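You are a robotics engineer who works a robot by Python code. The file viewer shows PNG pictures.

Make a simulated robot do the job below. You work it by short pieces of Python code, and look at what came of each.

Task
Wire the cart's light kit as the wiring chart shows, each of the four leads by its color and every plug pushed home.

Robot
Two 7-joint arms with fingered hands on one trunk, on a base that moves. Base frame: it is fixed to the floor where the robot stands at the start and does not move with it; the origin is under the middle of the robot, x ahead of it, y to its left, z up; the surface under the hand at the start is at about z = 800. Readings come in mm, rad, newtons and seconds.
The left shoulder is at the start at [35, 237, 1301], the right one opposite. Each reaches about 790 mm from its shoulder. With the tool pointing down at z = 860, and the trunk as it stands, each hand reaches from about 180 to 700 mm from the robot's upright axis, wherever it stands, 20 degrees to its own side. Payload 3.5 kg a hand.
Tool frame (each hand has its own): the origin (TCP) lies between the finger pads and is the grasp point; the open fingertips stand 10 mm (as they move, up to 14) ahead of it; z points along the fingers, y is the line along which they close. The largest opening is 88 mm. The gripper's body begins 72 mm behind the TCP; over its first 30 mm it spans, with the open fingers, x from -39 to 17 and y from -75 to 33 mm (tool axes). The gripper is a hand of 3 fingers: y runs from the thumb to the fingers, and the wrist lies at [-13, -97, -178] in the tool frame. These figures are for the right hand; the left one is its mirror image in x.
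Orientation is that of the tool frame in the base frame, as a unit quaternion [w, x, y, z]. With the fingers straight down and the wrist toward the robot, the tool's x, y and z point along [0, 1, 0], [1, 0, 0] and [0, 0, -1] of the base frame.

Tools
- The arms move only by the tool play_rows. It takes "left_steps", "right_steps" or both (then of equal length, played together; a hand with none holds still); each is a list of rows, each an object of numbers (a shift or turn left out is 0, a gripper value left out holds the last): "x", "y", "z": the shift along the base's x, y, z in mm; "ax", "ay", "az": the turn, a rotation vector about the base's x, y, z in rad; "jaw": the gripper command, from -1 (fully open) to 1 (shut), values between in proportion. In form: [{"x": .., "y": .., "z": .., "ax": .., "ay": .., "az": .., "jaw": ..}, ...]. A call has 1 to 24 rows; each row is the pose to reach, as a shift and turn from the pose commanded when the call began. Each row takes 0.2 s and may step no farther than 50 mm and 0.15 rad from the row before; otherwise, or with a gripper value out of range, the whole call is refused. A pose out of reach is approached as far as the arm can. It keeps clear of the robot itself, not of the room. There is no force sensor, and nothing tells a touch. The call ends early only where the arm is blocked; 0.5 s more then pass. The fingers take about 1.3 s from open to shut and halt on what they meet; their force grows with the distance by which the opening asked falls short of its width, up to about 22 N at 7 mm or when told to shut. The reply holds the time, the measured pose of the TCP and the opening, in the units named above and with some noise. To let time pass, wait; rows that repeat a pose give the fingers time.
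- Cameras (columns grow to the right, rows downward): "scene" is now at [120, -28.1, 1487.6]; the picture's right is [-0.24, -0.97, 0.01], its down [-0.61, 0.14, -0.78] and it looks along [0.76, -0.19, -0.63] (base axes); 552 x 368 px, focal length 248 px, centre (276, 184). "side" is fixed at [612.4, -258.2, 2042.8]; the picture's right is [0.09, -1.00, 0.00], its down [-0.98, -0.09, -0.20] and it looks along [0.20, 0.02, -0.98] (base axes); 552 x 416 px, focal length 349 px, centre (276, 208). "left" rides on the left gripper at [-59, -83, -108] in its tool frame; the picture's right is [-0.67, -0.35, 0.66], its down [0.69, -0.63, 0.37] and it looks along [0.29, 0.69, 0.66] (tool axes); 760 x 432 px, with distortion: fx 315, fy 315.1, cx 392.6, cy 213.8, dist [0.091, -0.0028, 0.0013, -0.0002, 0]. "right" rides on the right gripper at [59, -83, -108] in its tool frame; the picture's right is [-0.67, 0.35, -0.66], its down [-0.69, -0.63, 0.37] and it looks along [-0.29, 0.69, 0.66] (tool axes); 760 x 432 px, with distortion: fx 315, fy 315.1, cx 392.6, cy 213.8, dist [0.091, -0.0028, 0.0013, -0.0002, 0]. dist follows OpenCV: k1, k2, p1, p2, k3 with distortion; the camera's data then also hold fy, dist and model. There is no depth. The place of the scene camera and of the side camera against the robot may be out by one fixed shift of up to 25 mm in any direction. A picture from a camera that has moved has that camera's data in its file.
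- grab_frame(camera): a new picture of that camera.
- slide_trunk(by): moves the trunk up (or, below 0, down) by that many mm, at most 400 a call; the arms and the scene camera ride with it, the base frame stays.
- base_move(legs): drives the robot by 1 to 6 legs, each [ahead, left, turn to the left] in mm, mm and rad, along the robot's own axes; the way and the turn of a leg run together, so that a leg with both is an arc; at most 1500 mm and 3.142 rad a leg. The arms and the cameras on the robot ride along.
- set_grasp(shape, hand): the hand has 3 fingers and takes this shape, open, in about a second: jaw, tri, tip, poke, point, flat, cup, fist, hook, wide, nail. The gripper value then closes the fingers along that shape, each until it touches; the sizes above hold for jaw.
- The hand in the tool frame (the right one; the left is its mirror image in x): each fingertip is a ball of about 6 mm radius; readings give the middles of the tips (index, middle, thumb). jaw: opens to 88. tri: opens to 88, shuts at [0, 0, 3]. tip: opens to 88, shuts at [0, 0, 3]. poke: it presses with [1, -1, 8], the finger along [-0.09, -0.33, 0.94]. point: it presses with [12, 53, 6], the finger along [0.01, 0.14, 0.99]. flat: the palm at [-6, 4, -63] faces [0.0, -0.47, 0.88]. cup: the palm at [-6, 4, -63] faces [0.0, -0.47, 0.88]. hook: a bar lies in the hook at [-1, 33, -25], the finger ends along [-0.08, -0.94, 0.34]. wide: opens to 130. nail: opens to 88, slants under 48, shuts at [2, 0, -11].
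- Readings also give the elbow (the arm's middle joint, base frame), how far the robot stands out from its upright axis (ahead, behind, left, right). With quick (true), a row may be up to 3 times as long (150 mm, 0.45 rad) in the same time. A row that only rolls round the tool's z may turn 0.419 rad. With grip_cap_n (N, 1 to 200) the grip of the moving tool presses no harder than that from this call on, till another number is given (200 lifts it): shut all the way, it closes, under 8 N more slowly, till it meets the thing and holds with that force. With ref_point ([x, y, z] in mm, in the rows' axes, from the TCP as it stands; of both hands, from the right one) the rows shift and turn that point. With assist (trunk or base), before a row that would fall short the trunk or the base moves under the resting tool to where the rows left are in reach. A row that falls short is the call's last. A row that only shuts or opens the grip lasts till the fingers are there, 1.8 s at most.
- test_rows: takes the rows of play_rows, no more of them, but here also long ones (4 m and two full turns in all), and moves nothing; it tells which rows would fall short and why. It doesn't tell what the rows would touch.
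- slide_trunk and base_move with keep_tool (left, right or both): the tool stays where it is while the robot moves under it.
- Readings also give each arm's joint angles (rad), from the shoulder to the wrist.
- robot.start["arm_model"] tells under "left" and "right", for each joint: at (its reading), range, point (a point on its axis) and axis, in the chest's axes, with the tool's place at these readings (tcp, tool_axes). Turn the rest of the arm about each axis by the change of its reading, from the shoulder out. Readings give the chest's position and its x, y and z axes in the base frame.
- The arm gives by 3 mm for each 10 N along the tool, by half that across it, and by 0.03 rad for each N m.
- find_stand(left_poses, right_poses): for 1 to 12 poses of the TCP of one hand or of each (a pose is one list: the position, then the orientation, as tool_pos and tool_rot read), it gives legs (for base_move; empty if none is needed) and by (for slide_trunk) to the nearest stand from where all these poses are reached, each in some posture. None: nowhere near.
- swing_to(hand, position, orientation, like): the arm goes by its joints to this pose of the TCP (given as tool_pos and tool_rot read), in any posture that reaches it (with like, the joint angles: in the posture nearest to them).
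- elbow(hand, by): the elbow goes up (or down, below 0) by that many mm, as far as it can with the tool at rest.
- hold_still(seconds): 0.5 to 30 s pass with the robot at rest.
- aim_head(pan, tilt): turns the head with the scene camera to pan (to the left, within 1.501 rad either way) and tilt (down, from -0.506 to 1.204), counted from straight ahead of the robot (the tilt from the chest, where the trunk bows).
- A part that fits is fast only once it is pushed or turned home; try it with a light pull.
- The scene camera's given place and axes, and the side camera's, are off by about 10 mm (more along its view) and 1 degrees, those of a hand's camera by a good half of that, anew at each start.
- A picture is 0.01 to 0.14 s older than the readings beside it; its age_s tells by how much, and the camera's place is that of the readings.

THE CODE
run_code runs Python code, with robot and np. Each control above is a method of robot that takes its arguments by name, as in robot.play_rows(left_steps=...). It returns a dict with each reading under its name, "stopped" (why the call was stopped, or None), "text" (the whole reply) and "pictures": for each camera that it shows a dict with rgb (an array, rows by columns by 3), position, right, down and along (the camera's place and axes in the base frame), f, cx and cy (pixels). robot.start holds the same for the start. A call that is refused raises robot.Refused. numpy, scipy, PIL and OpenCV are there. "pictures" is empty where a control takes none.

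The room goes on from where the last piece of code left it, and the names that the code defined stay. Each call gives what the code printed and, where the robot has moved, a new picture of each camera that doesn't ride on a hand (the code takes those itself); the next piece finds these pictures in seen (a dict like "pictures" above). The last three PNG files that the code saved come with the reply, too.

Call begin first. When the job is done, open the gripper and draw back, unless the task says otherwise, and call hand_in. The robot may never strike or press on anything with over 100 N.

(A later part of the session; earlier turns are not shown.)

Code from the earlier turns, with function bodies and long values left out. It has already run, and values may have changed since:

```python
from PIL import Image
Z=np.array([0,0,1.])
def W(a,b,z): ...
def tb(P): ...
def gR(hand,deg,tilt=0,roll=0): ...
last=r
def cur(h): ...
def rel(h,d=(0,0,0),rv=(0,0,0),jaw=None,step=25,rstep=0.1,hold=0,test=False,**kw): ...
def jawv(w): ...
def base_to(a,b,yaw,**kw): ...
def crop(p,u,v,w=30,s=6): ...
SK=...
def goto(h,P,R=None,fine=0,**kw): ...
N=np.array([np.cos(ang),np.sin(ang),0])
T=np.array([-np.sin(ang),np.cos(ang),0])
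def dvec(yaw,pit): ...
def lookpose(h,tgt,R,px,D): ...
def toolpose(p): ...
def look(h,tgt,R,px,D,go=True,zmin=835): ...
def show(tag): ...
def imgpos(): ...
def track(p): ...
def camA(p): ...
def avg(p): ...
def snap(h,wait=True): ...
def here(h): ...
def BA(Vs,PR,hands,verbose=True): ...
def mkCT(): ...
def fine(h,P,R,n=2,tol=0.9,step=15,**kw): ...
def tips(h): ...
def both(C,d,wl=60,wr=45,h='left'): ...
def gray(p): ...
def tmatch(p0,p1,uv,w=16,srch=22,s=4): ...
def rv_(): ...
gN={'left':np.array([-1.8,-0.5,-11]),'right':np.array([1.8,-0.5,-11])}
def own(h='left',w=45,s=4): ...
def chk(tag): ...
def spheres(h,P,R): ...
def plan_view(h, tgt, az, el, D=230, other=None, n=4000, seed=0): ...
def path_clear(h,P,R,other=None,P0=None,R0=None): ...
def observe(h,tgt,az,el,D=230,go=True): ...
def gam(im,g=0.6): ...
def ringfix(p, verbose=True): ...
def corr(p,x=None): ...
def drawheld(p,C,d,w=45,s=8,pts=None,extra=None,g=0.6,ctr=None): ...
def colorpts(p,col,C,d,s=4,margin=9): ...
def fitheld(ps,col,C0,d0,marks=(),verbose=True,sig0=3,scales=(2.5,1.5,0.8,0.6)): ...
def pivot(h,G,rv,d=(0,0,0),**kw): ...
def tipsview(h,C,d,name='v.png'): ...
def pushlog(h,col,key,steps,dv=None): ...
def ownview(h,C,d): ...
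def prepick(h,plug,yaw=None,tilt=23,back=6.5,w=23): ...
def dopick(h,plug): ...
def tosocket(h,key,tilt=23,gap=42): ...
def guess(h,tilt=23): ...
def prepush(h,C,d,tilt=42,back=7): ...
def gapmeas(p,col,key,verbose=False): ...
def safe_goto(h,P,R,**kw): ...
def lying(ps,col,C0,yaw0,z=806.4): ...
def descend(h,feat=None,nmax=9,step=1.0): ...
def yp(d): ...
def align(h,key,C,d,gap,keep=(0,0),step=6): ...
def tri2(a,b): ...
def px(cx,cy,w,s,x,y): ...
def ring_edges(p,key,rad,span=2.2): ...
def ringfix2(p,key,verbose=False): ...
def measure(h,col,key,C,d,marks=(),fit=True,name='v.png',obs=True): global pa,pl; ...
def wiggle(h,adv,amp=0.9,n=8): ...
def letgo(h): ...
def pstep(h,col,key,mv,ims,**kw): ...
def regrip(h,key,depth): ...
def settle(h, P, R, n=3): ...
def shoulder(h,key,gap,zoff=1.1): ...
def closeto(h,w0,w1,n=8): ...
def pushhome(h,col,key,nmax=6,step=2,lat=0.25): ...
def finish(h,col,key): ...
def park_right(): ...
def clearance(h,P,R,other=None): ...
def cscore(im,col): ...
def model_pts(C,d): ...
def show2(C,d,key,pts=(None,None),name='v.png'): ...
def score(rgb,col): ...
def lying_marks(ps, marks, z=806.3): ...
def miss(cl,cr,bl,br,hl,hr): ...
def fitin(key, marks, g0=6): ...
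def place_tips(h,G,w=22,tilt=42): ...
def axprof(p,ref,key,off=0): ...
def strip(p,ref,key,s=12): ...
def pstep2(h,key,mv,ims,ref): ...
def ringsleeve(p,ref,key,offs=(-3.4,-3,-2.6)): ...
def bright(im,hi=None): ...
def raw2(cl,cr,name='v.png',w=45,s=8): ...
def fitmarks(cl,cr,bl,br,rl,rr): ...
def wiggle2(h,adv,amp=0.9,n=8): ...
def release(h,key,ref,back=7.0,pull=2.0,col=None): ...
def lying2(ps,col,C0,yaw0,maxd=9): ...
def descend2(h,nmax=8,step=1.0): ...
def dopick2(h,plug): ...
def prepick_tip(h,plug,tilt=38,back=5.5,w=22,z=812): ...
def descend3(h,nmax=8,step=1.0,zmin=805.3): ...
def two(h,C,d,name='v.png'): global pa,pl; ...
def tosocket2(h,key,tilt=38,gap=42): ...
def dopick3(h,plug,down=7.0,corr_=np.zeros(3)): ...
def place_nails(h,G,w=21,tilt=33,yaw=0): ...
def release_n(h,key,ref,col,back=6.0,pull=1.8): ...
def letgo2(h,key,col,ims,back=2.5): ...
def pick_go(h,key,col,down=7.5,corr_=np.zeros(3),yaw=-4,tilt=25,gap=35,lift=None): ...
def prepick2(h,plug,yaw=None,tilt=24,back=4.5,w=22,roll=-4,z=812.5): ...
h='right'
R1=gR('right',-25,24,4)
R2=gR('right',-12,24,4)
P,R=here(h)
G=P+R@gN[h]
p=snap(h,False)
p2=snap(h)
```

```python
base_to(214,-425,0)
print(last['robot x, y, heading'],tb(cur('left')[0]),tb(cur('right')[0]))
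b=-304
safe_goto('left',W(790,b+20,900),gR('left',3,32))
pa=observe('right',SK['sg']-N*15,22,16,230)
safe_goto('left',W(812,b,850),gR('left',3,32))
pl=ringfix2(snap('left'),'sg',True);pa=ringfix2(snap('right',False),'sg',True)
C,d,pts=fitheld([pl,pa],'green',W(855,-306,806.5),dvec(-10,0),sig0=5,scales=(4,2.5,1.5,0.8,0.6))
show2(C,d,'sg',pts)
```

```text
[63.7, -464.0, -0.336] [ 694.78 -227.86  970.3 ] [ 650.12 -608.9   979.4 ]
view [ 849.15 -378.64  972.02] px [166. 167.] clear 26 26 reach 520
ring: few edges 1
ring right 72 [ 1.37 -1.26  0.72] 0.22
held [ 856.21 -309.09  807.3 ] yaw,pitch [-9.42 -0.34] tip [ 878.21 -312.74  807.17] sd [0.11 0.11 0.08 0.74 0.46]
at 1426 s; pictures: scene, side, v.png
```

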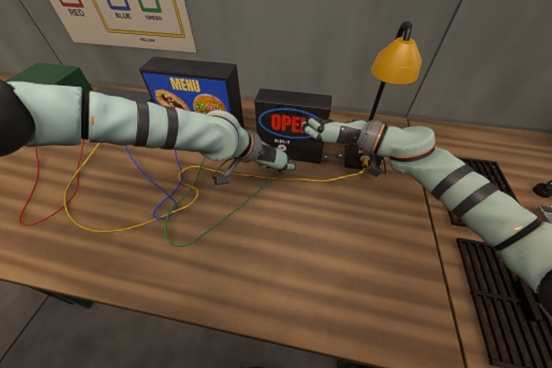

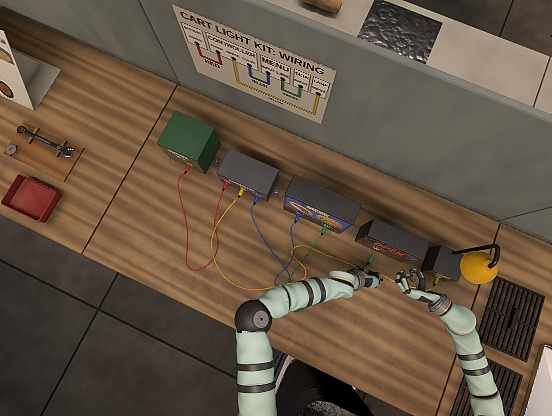

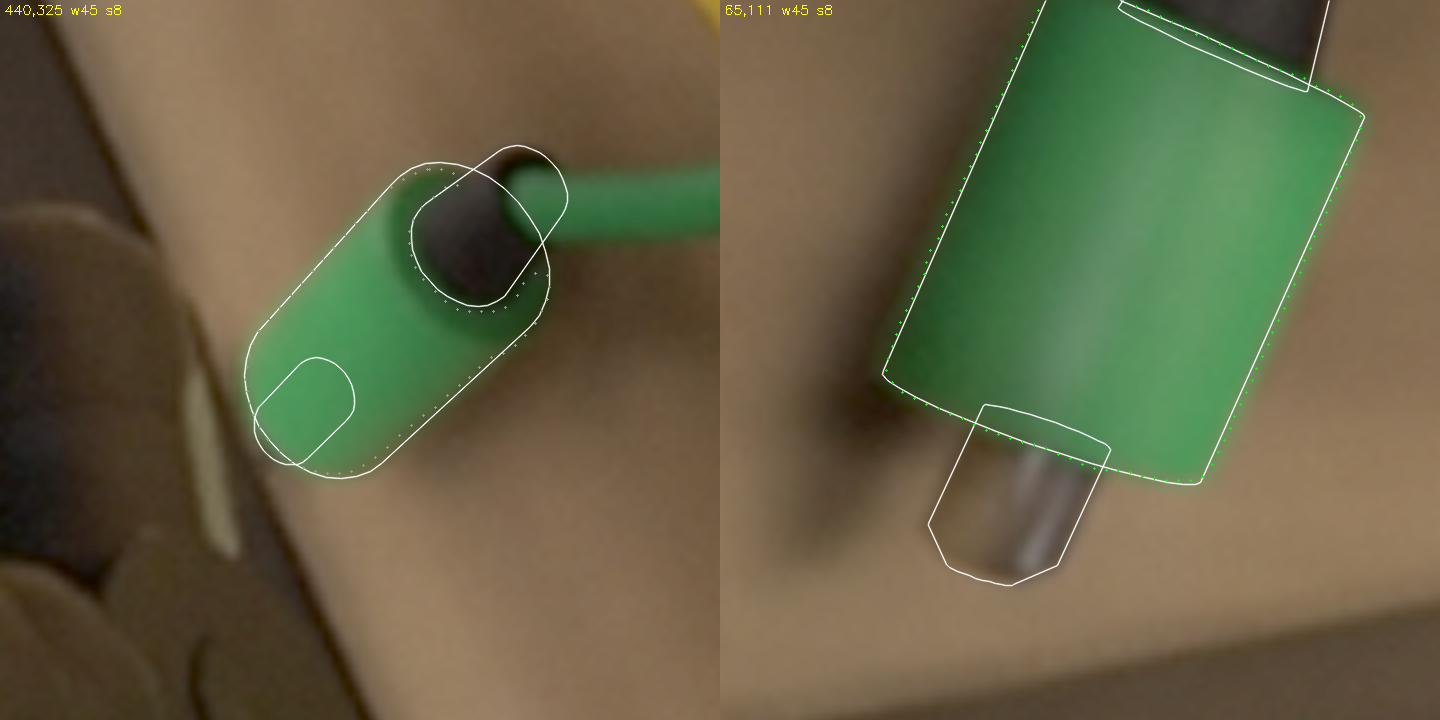

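```python
pl=snap('left');pa=snap('right',False)
C,d,pts=fitheld([pl,pa],'green',C,d,sig0=5,scales=(4,2.5,1.5,0.8,0.6))
yw=np.degrees(np.arctan2(d@T,d@N));print(yw)
plug=(C.copy(),dvec(yw,0),yw)
prepick2('left',plug,yaw=-7,tilt=25)
```

```text
held [ 858.02 -310.    806.21] yaw,pitch [-9.63 -0.18] tip [ 880.   -313.73  806.14] sd [0.1  0.1  0.07 0.66 0.45]
-9.625509661686094
clear 6.540437181046741
errors [array([ 0.01, -0.82, -1.21]), array([-0.74, -0.74, -0.6 ]), array([-0.22, -0.07, -0.86])] [array([ -1.98, -16.67,   0.54]), array([ 2.64, 18.26, -0.12])]
at 1432 s; pictures: scene, side, v.png
```

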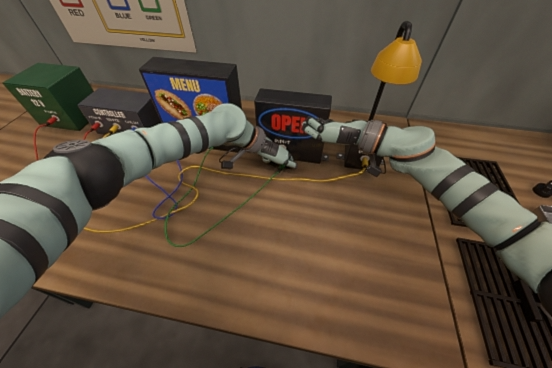

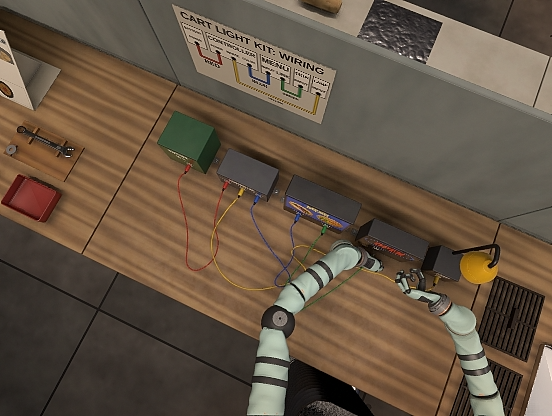

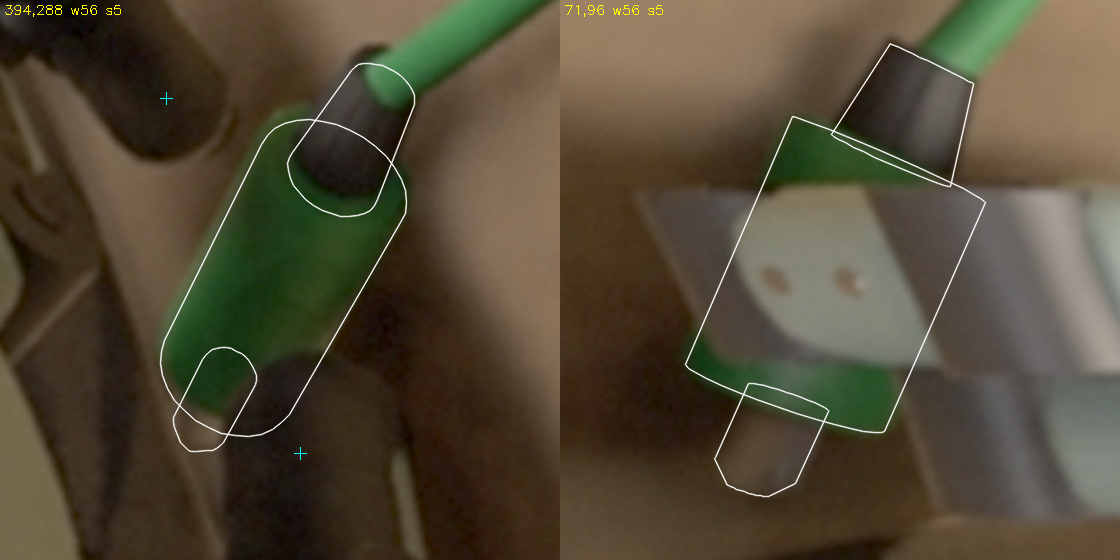

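```python
C,d=pick_go('left','sg','green',7.7,-1.2*T,yaw=-2,lift=Z*16-N*2)
```

```text
z 806.4
8.7 [[-2.9, 7.7, -11.0], [7.4, -2.9, -45.3], [-3.0, -13.2, -11.8]]
7.6 [[-3.9, 8.0, -9.6], [7.4, -2.9, -45.3], [-2.4, -13.9, -12.2]]
ring left 22 [-0.82 -1.24  0.  ] 0.44
ring right 72 [ 1.49 -1.25  0.97] 0.03
held [ 855.19 -302.8   846.82] yaw,pitch [-5.99  1.7 ] tip [ 877.35 -305.13  847.49] sd [0.14 0.15 0.11 1.03 0.64]
tip-socket [-12.03  -1.02   1.58] w 7.6 tool [ 858.65 -306.22  838.8 ]
at 1439 s; pictures: scene, side, v.png
```

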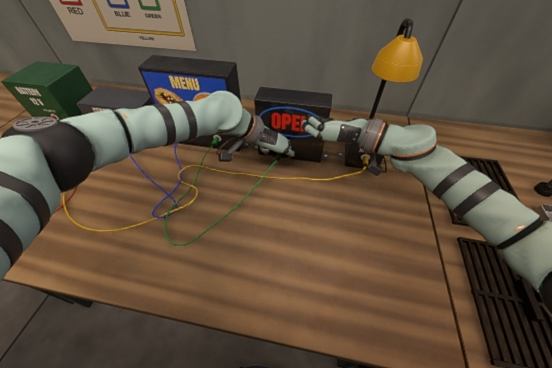

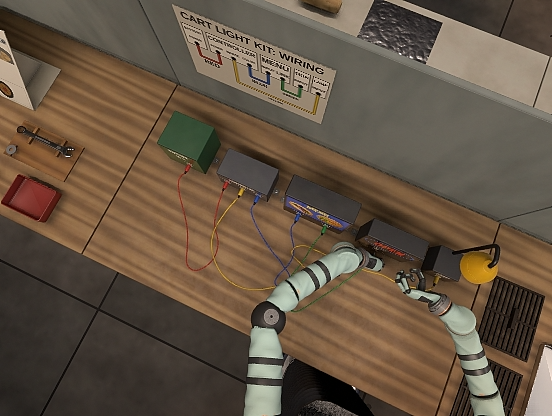

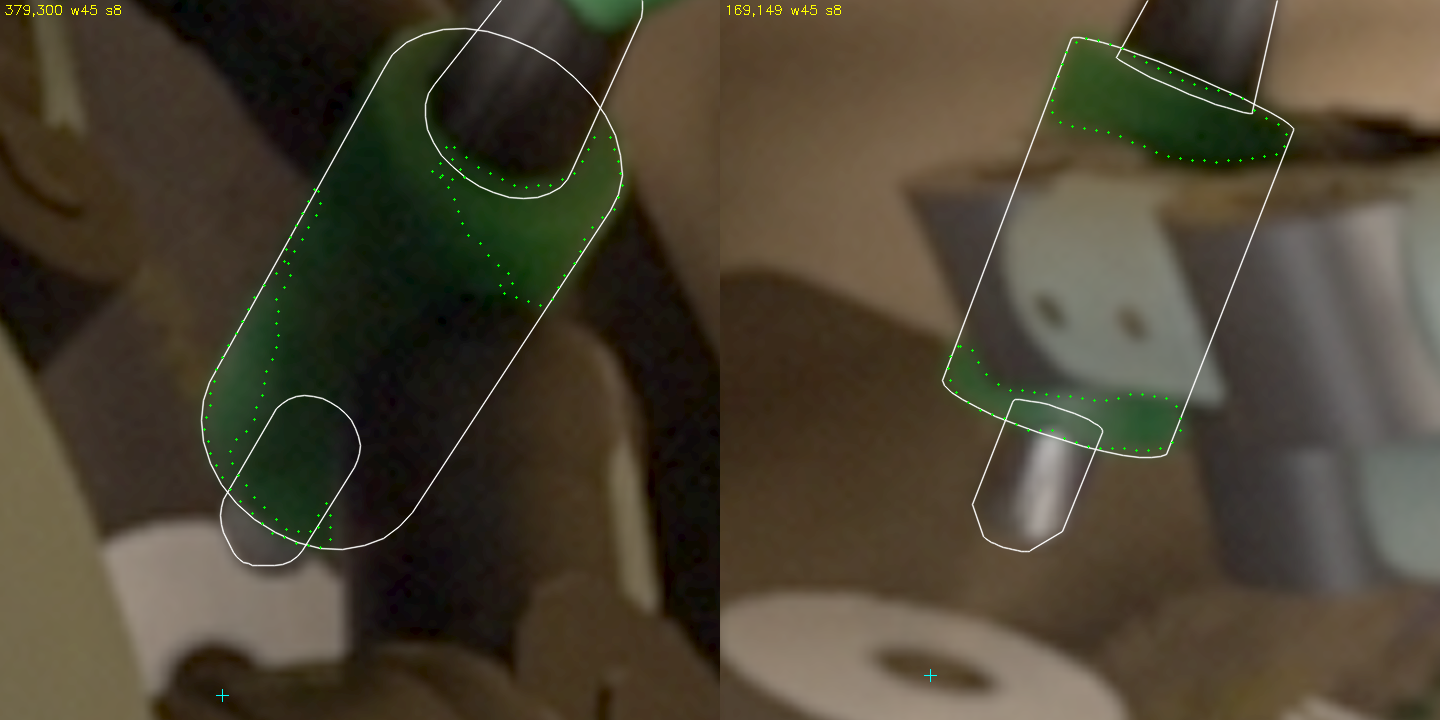

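```python
h='left'
tip=model_pts(C,d)['tip']
pivot(h,tip,Z*np.radians(4.5),d=9.3*N+1.0*T-1.6*Z,step=5,hold=1)
C,d=measure(h,'green','sg',SK['sg']-N*25,dvec(-2,1.5),name='v0.png')
cl=(378,308);cr=(166,163)
raw2(cl,cr)
```

```text
ring: few edges 12
ring right 46 [ 2.64 -1.29  0.  ] 0.08
held [ 865.31 -302.98  846.29] yaw,pitch [-1.6   0.94] tip [ 887.6  -303.6   846.66] sd [0.19 0.2  0.12 0.79 0.64]
tip-socket [-1.79  0.51  0.75] w 7.6 tool [ 869.5  -306.4   838.09]
at 1440 s; pictures: scene, side, v0.png, v.png
```

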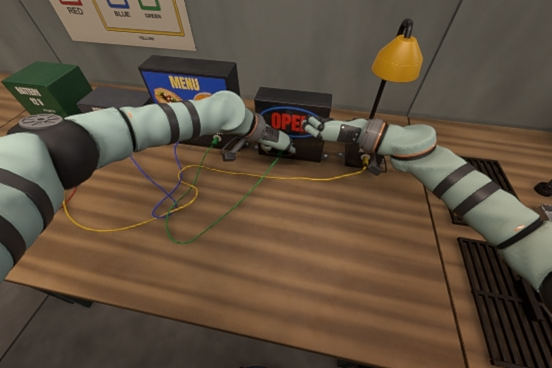

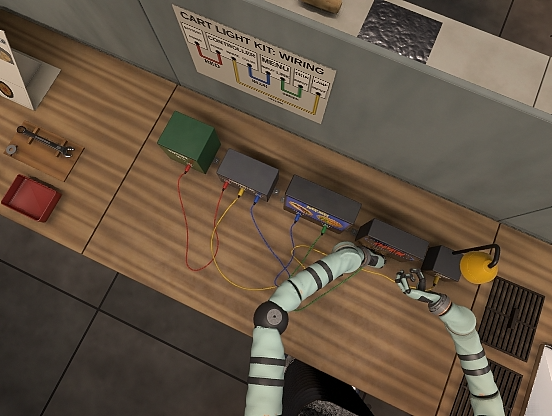

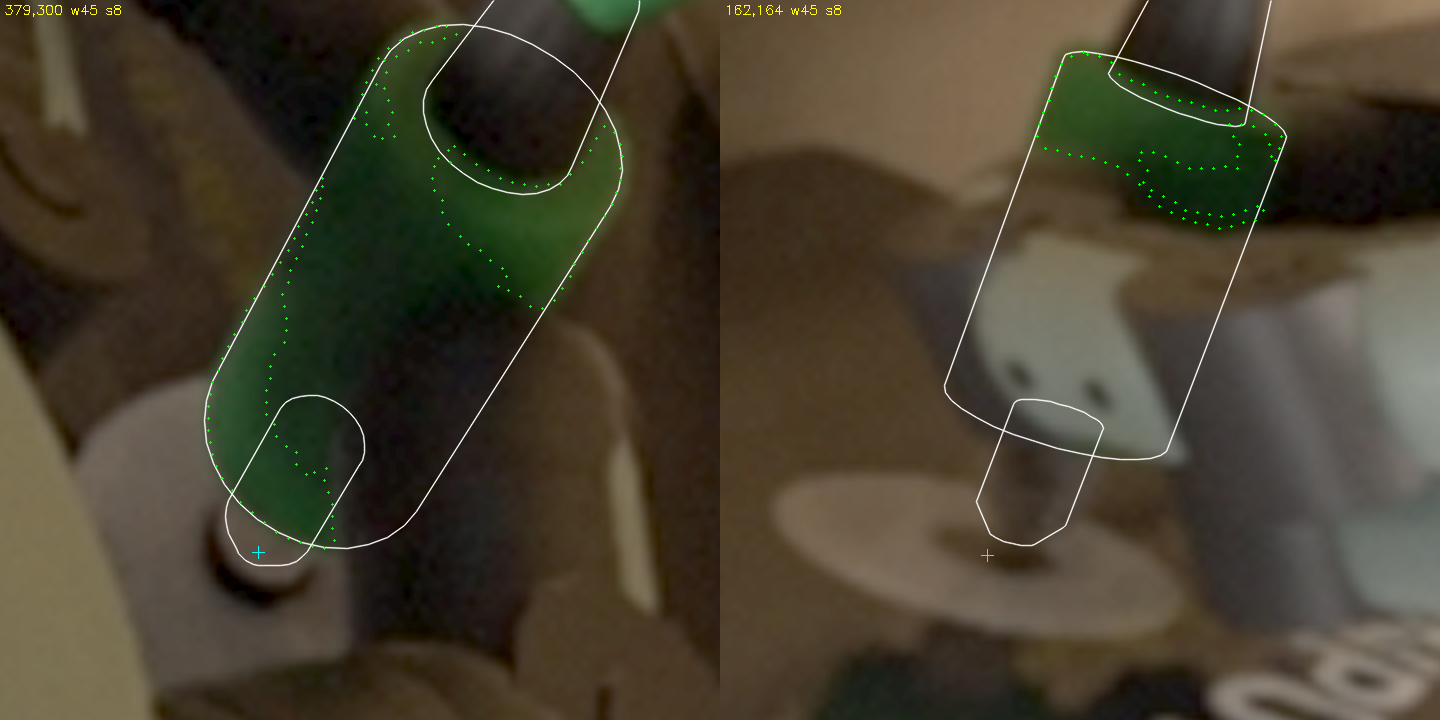

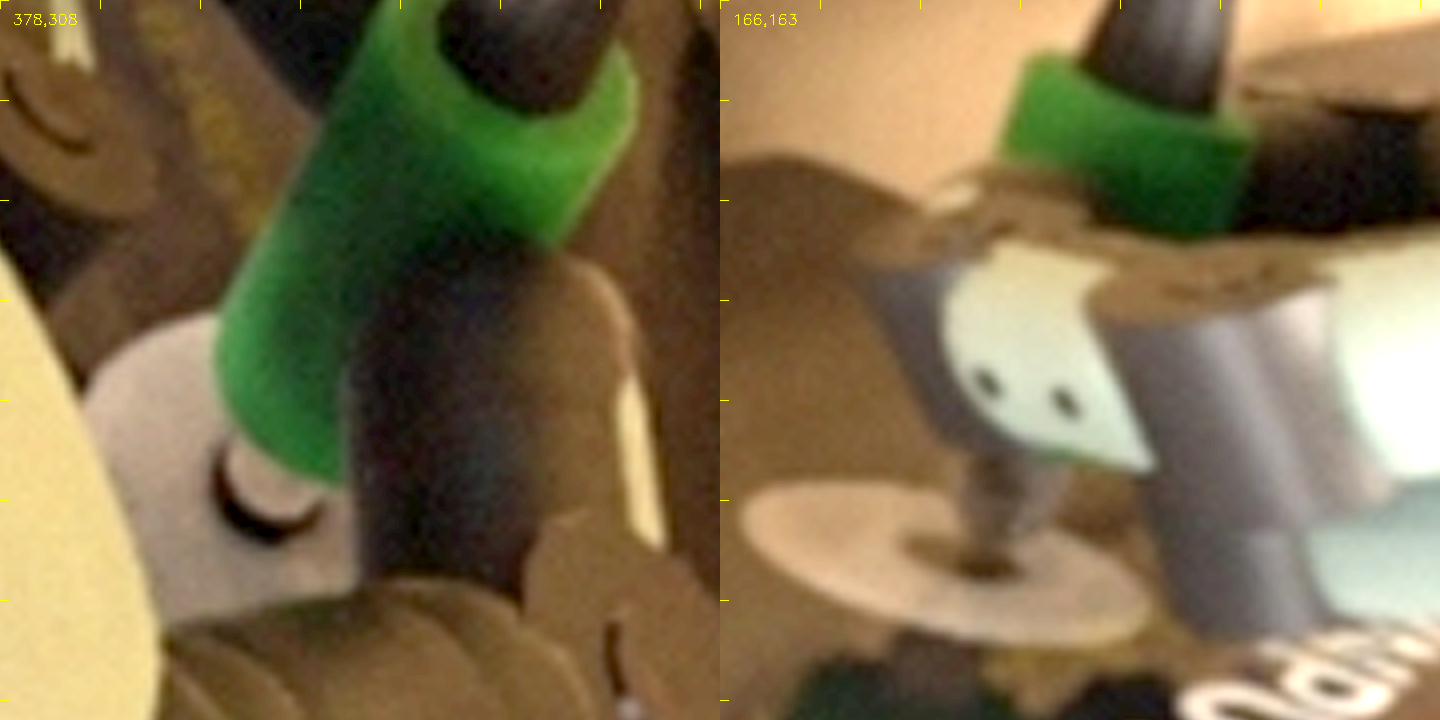

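```python
m=miss(cl,cr,(276,466),(283,503),(266,490),(245,556))
cor=-(m[1]*T+m[2]*Z)
if np.linalg.norm(cor)>1.6: cor=cor/np.linalg.norm(cor)*1.6
rel(h,cor,step=2,hold=1)
rel(h,N*5.2,step=1.8,hold=1)
pl=snap('left',False);pa0=pa;pa=snap('right',False);raw2(cl,cr)
print(last['left_grip_width'],tb(toolpose(pl)[0]))
```

```text
miss [-4.25  1.14  0.78] [0.31 0.31] [0.03 0.03]
7.5 [ 873.32 -307.12  834.2 ]
at 1442 s; pictures: scene, side, v.png
```

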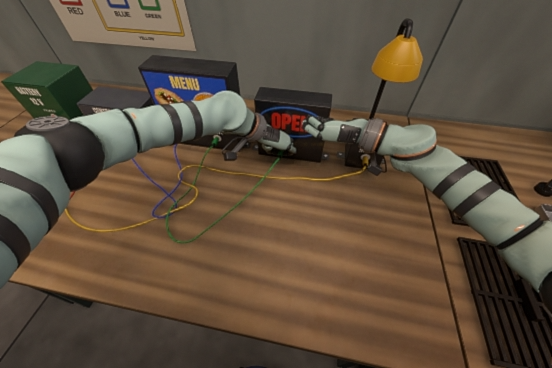

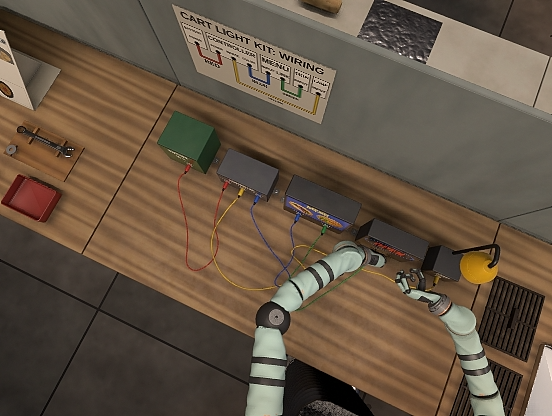

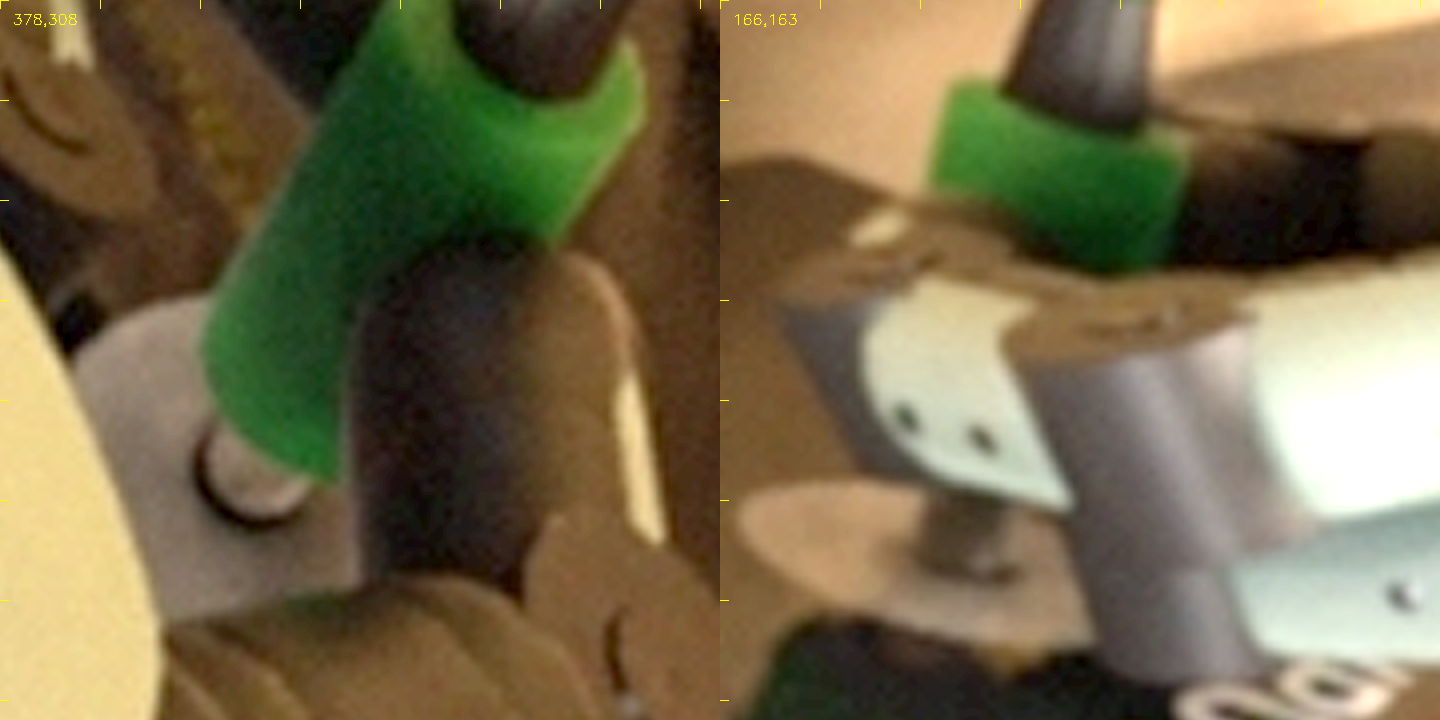

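```python
rel(h,N*1.5+Z*1.6,step=1.5,hold=1)
ims=[]
pRef=ringfix2(observe('right',SK['sg']-N*15,22,16,230,go=False) or pa0,'sg') if False else pa0
pp=pstep2('left','sg',None,ims,pRef)
Image.fromarray(bright(np.vstack(ims))).save('v.png')
pl=snap('left',False);pa=pp;raw2(cl,cr,name='v0.png')
```

```text
tool [ 875.24 -306.88  835.81] w 7.3 [-3.9  8.  -9.6] [ -2.3 -13.3 -12.1]
at 1443 s; pictures: scene, side, v.png, v0.png
```

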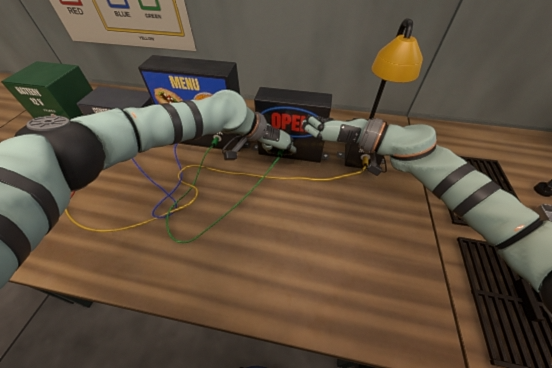

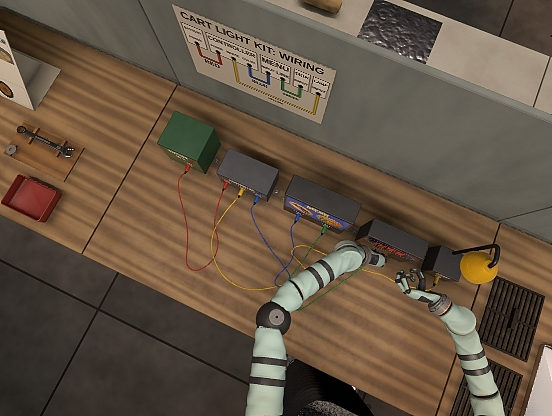

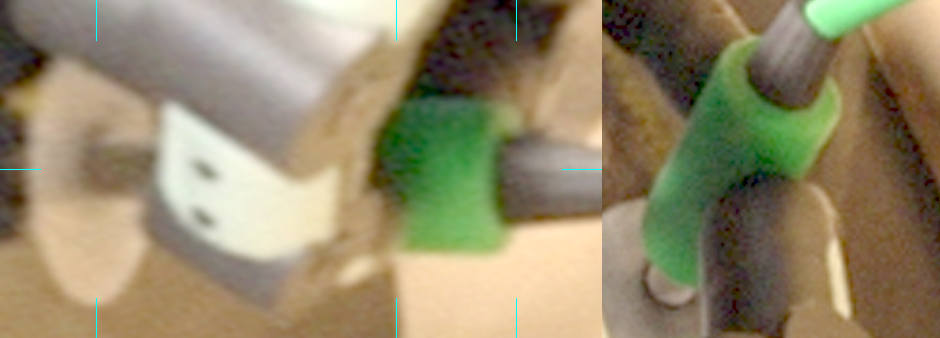

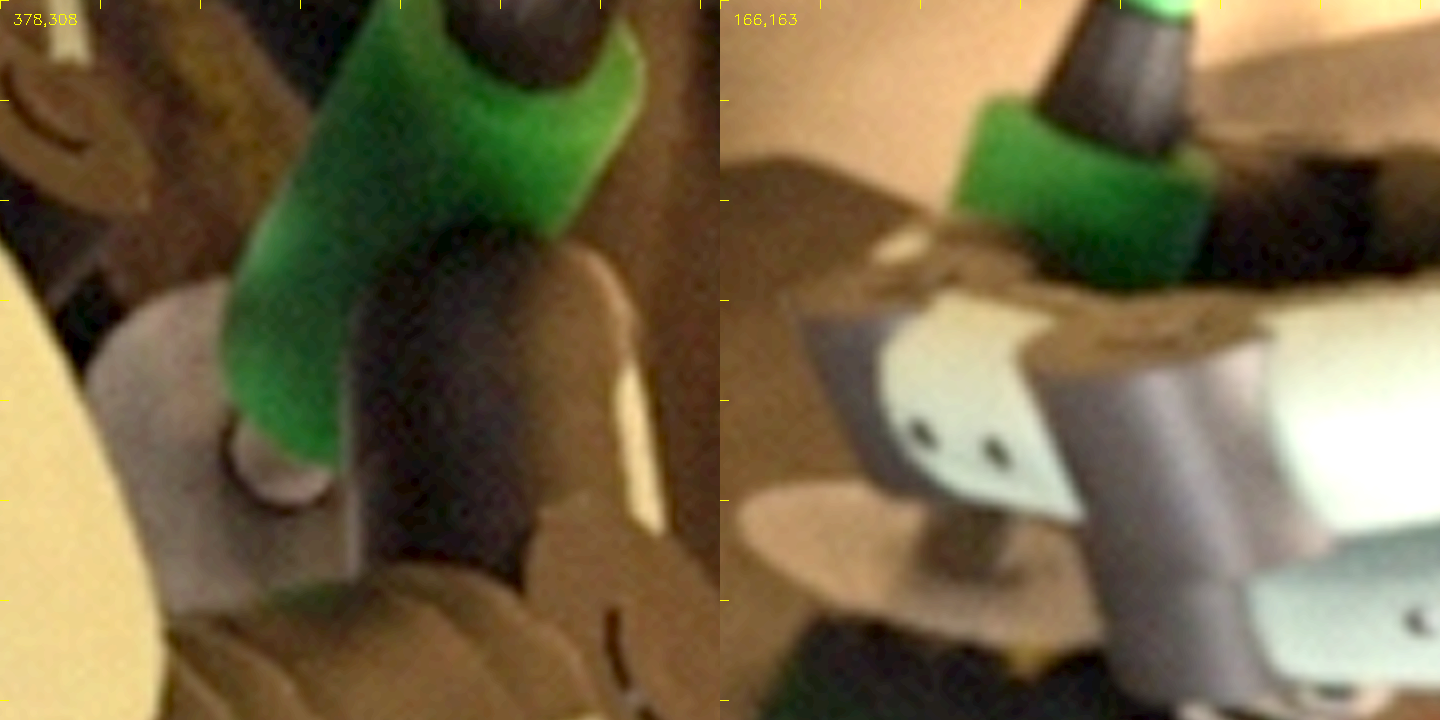

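```python
rel(h,jaw=1,grip_cap_n=18)
P,R=here(h);G=P+R@gN[h]
pivot(h,G,-T*np.radians(10),d=1.3*N+0.8*Z,rstep=0.06,hold=1)
pstep2(h,'sg',None,ims,pRef)
pstep2(h,'sg',N*2.5,ims,pRef)
Image.fromarray(bright(np.vstack(ims))).save('v.png')
```

```text
tool [ 876.78 -306.21  837.38] w 6.0 [ -2.6   7.8 -10.2] [ -0.6 -11.5 -12.6]
tool [ 878.07 -307.54  837.11] w 6.1 [ -2.6   7.8 -10.2] [ -1.8 -12.2 -12.2]
at 1446 s; pictures: scene, side, v.png
```

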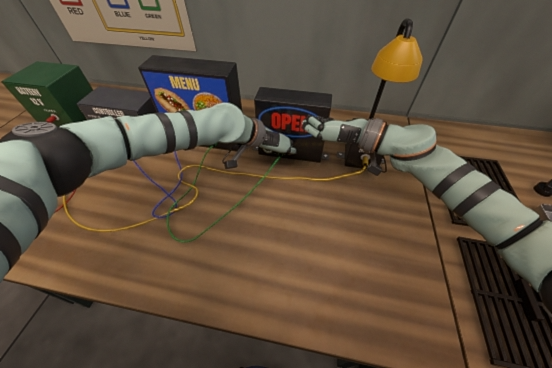

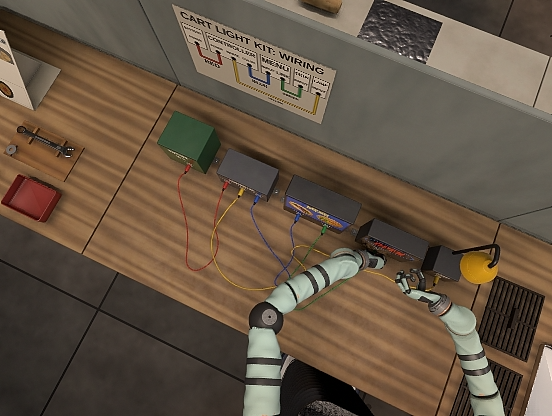

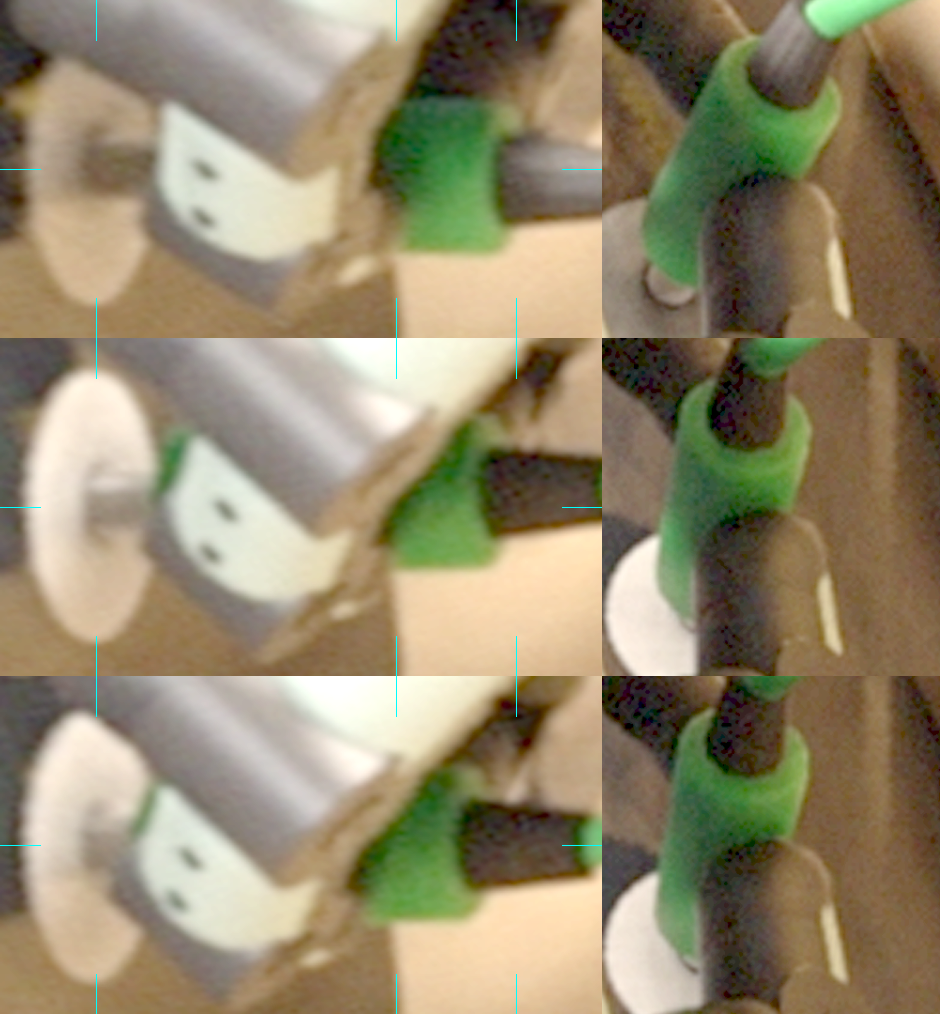

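```python
ims=ims[-1:]
rel(h,jaw=1,grip_cap_n=20)
wiggle(h,2.2,amp=0.7);pstep2(h,'sg',None,ims,pRef)
wiggle(h,2.2,amp=0.7);pstep2(h,'sg',None,ims,pRef)
Image.fromarray(bright(np.vstack(ims))).save('v.png')
```

```text
tool [ 879.61 -307.86  835.74] w 6.6 [ -3.2   7.4 -10.3] [ -1.8 -12.2 -12.2]
tool [ 880.82 -307.32  836.62] w 7.0 [ -4.2   7.3 -10.8] [ -2.9 -12.3 -13. ]
at 1451 s; pictures: scene, side, v.png
```

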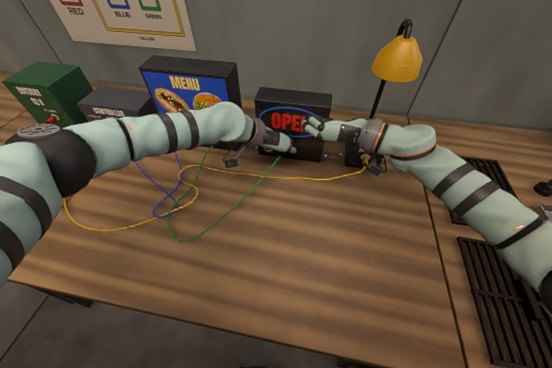

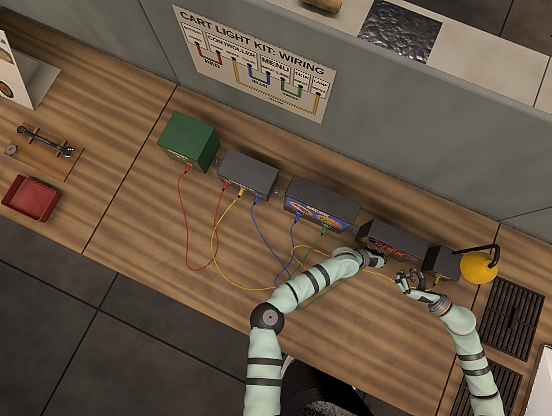

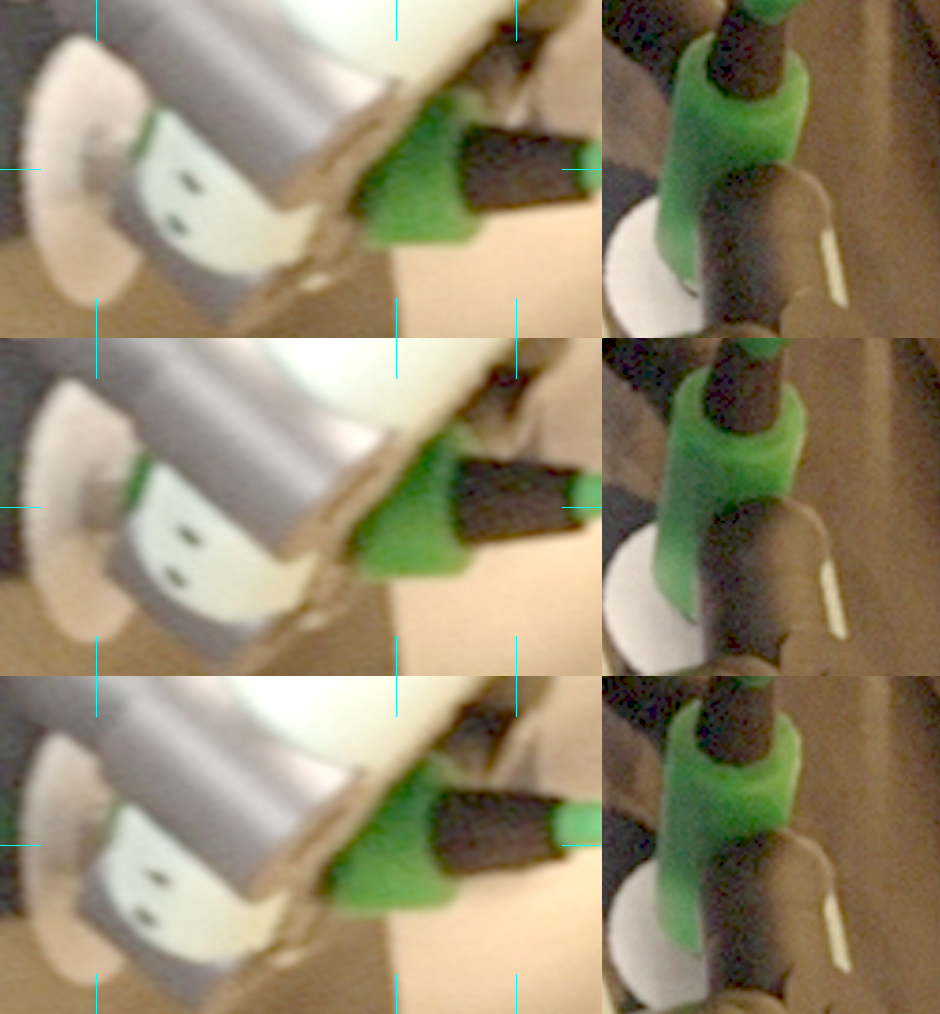

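```python
ims=ims[-1:]
wiggle2(h,N*1.6-Z*1.1,amp=0.8);pstep2(h,'sg',None,ims,pRef)
wiggle(h,1.6,amp=0.7);pstep2(h,'sg',None,ims,pRef)
Image.fromarray(bright(np.vstack(ims))).save('v.png')
```

```text
tool [ 882.43 -307.97  836.64] w 7.0 [ -4.2   7.3 -10.8] [ -2.9 -12.3 -13. ]
tool [ 884.45 -306.72  836.06] w 6.8 [-3.   6.7 -9.6] [ -2.2 -11.1 -12.3]
at 1454 s; pictures: scene, side, v.png
```

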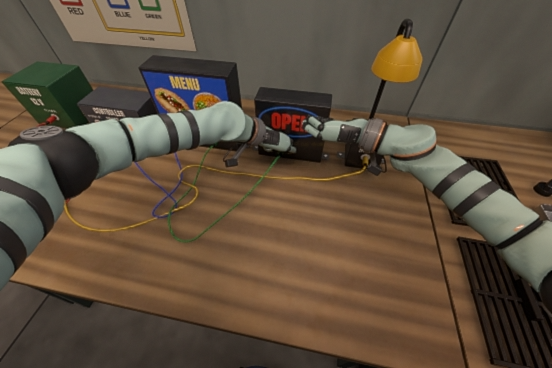

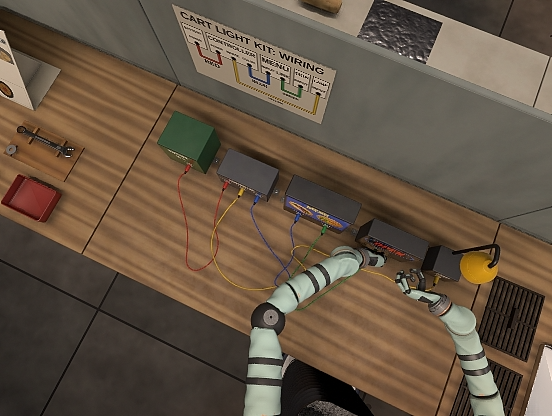

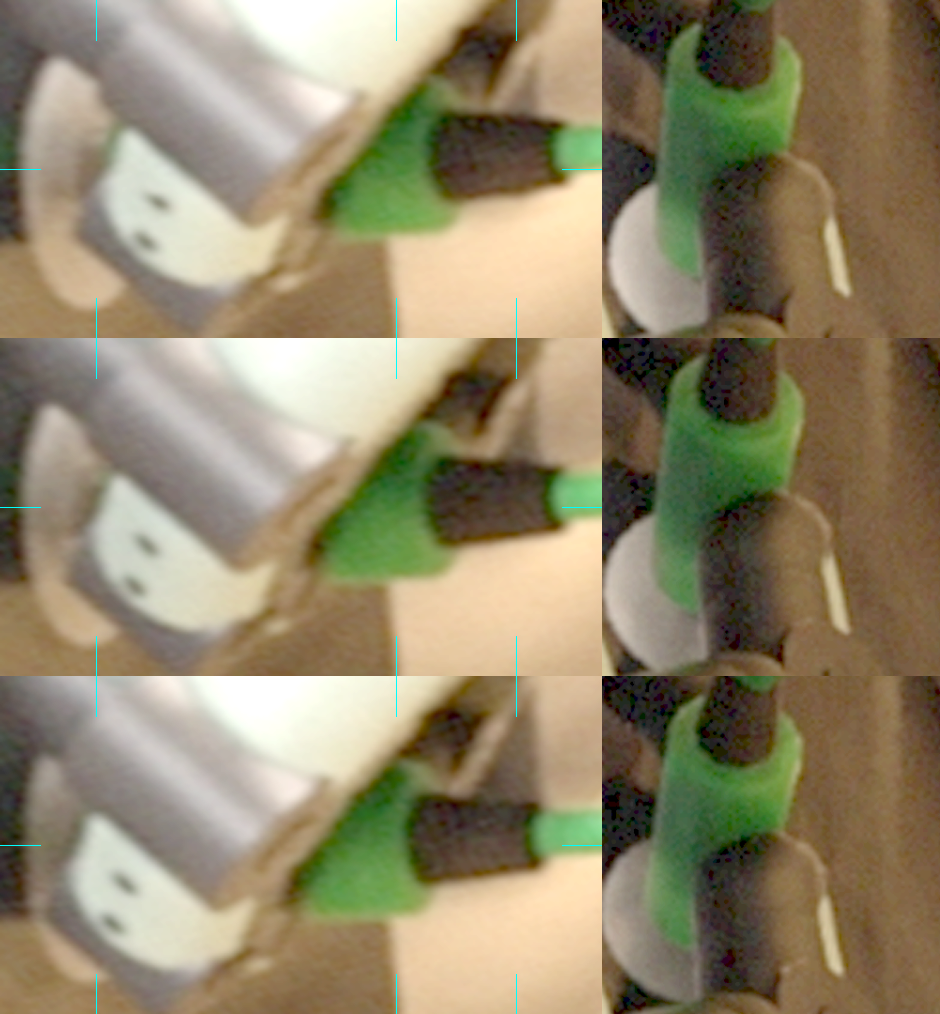

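```python
ims=ims[-1:]
wiggle2(h,N*1.5-Z*0.3,amp=0.8);pstep2(h,'sg',None,ims,pRef)
wiggle(h,1.2,amp=0.7);pstep2(h,'sg',None,ims,pRef)
Image.fromarray(bright(np.vstack(ims))).save('v.png')
```

```text
tool [ 885.71 -307.98  835.42] w 7.5 [ -2.7   7.3 -11.4] [ -2.5 -12.6 -12.9]
tool [ 885.98 -308.18  835.22] w 7.4 [ -2.7   7.3 -11.4] [ -2.5 -12.6 -12.9]
at 1458 s; pictures: scene, side, v.png
```

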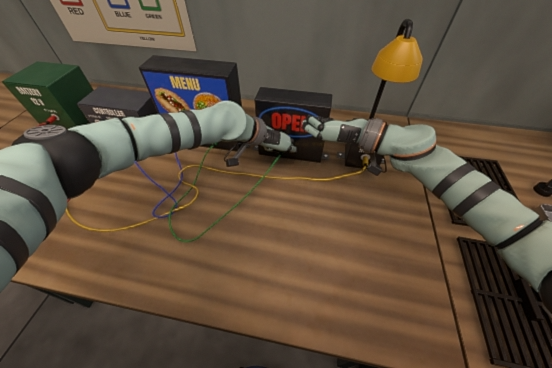

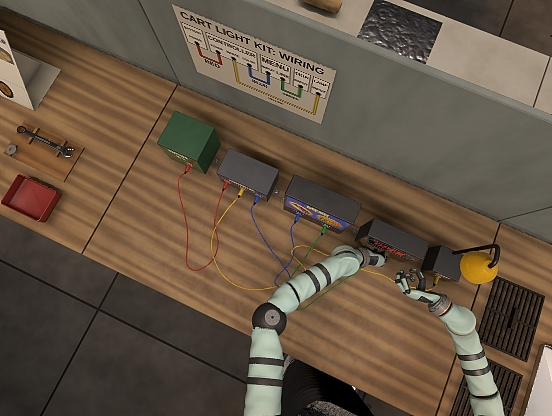

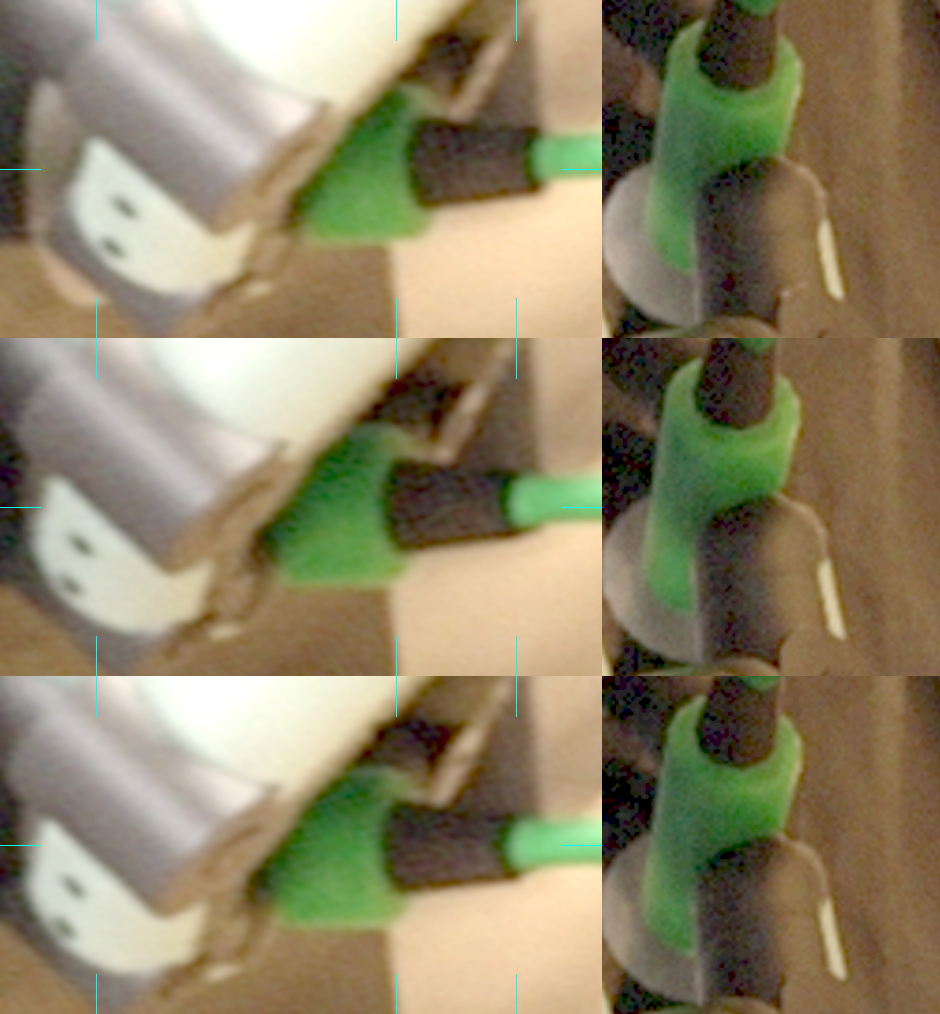

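```python
ims=ims[-1:]
pSG=letgo2('left','sg','green',ims,back=2.8)
```

```text
ring left 27 [-0.79  0.38  0.  ] 0.03
ring right 57 [ 2.5  -1.04  0.  ] 0.14
held [ 875.95 -303.76  846.26] yaw,pitch [-0.7 -0.3] tip [ 898.25 -304.04  846.14] sd [0.18 0.12 0.07 0.87 0.55]
tip-socket [8.87 0.07 0.23] w 26.4 tool [ 849.96 -309.03  870.94]
[1.1 1.2 1.3 1.4 1.3]
gap 1.3000000000000007
tool [ 849.53 -309.07  870.18] w 26.4 [ -2.   19.2 -11.1] [ -1.8 -20.5 -12.6]
at 1463 s; pictures: scene, side, v0.png, v.png
```

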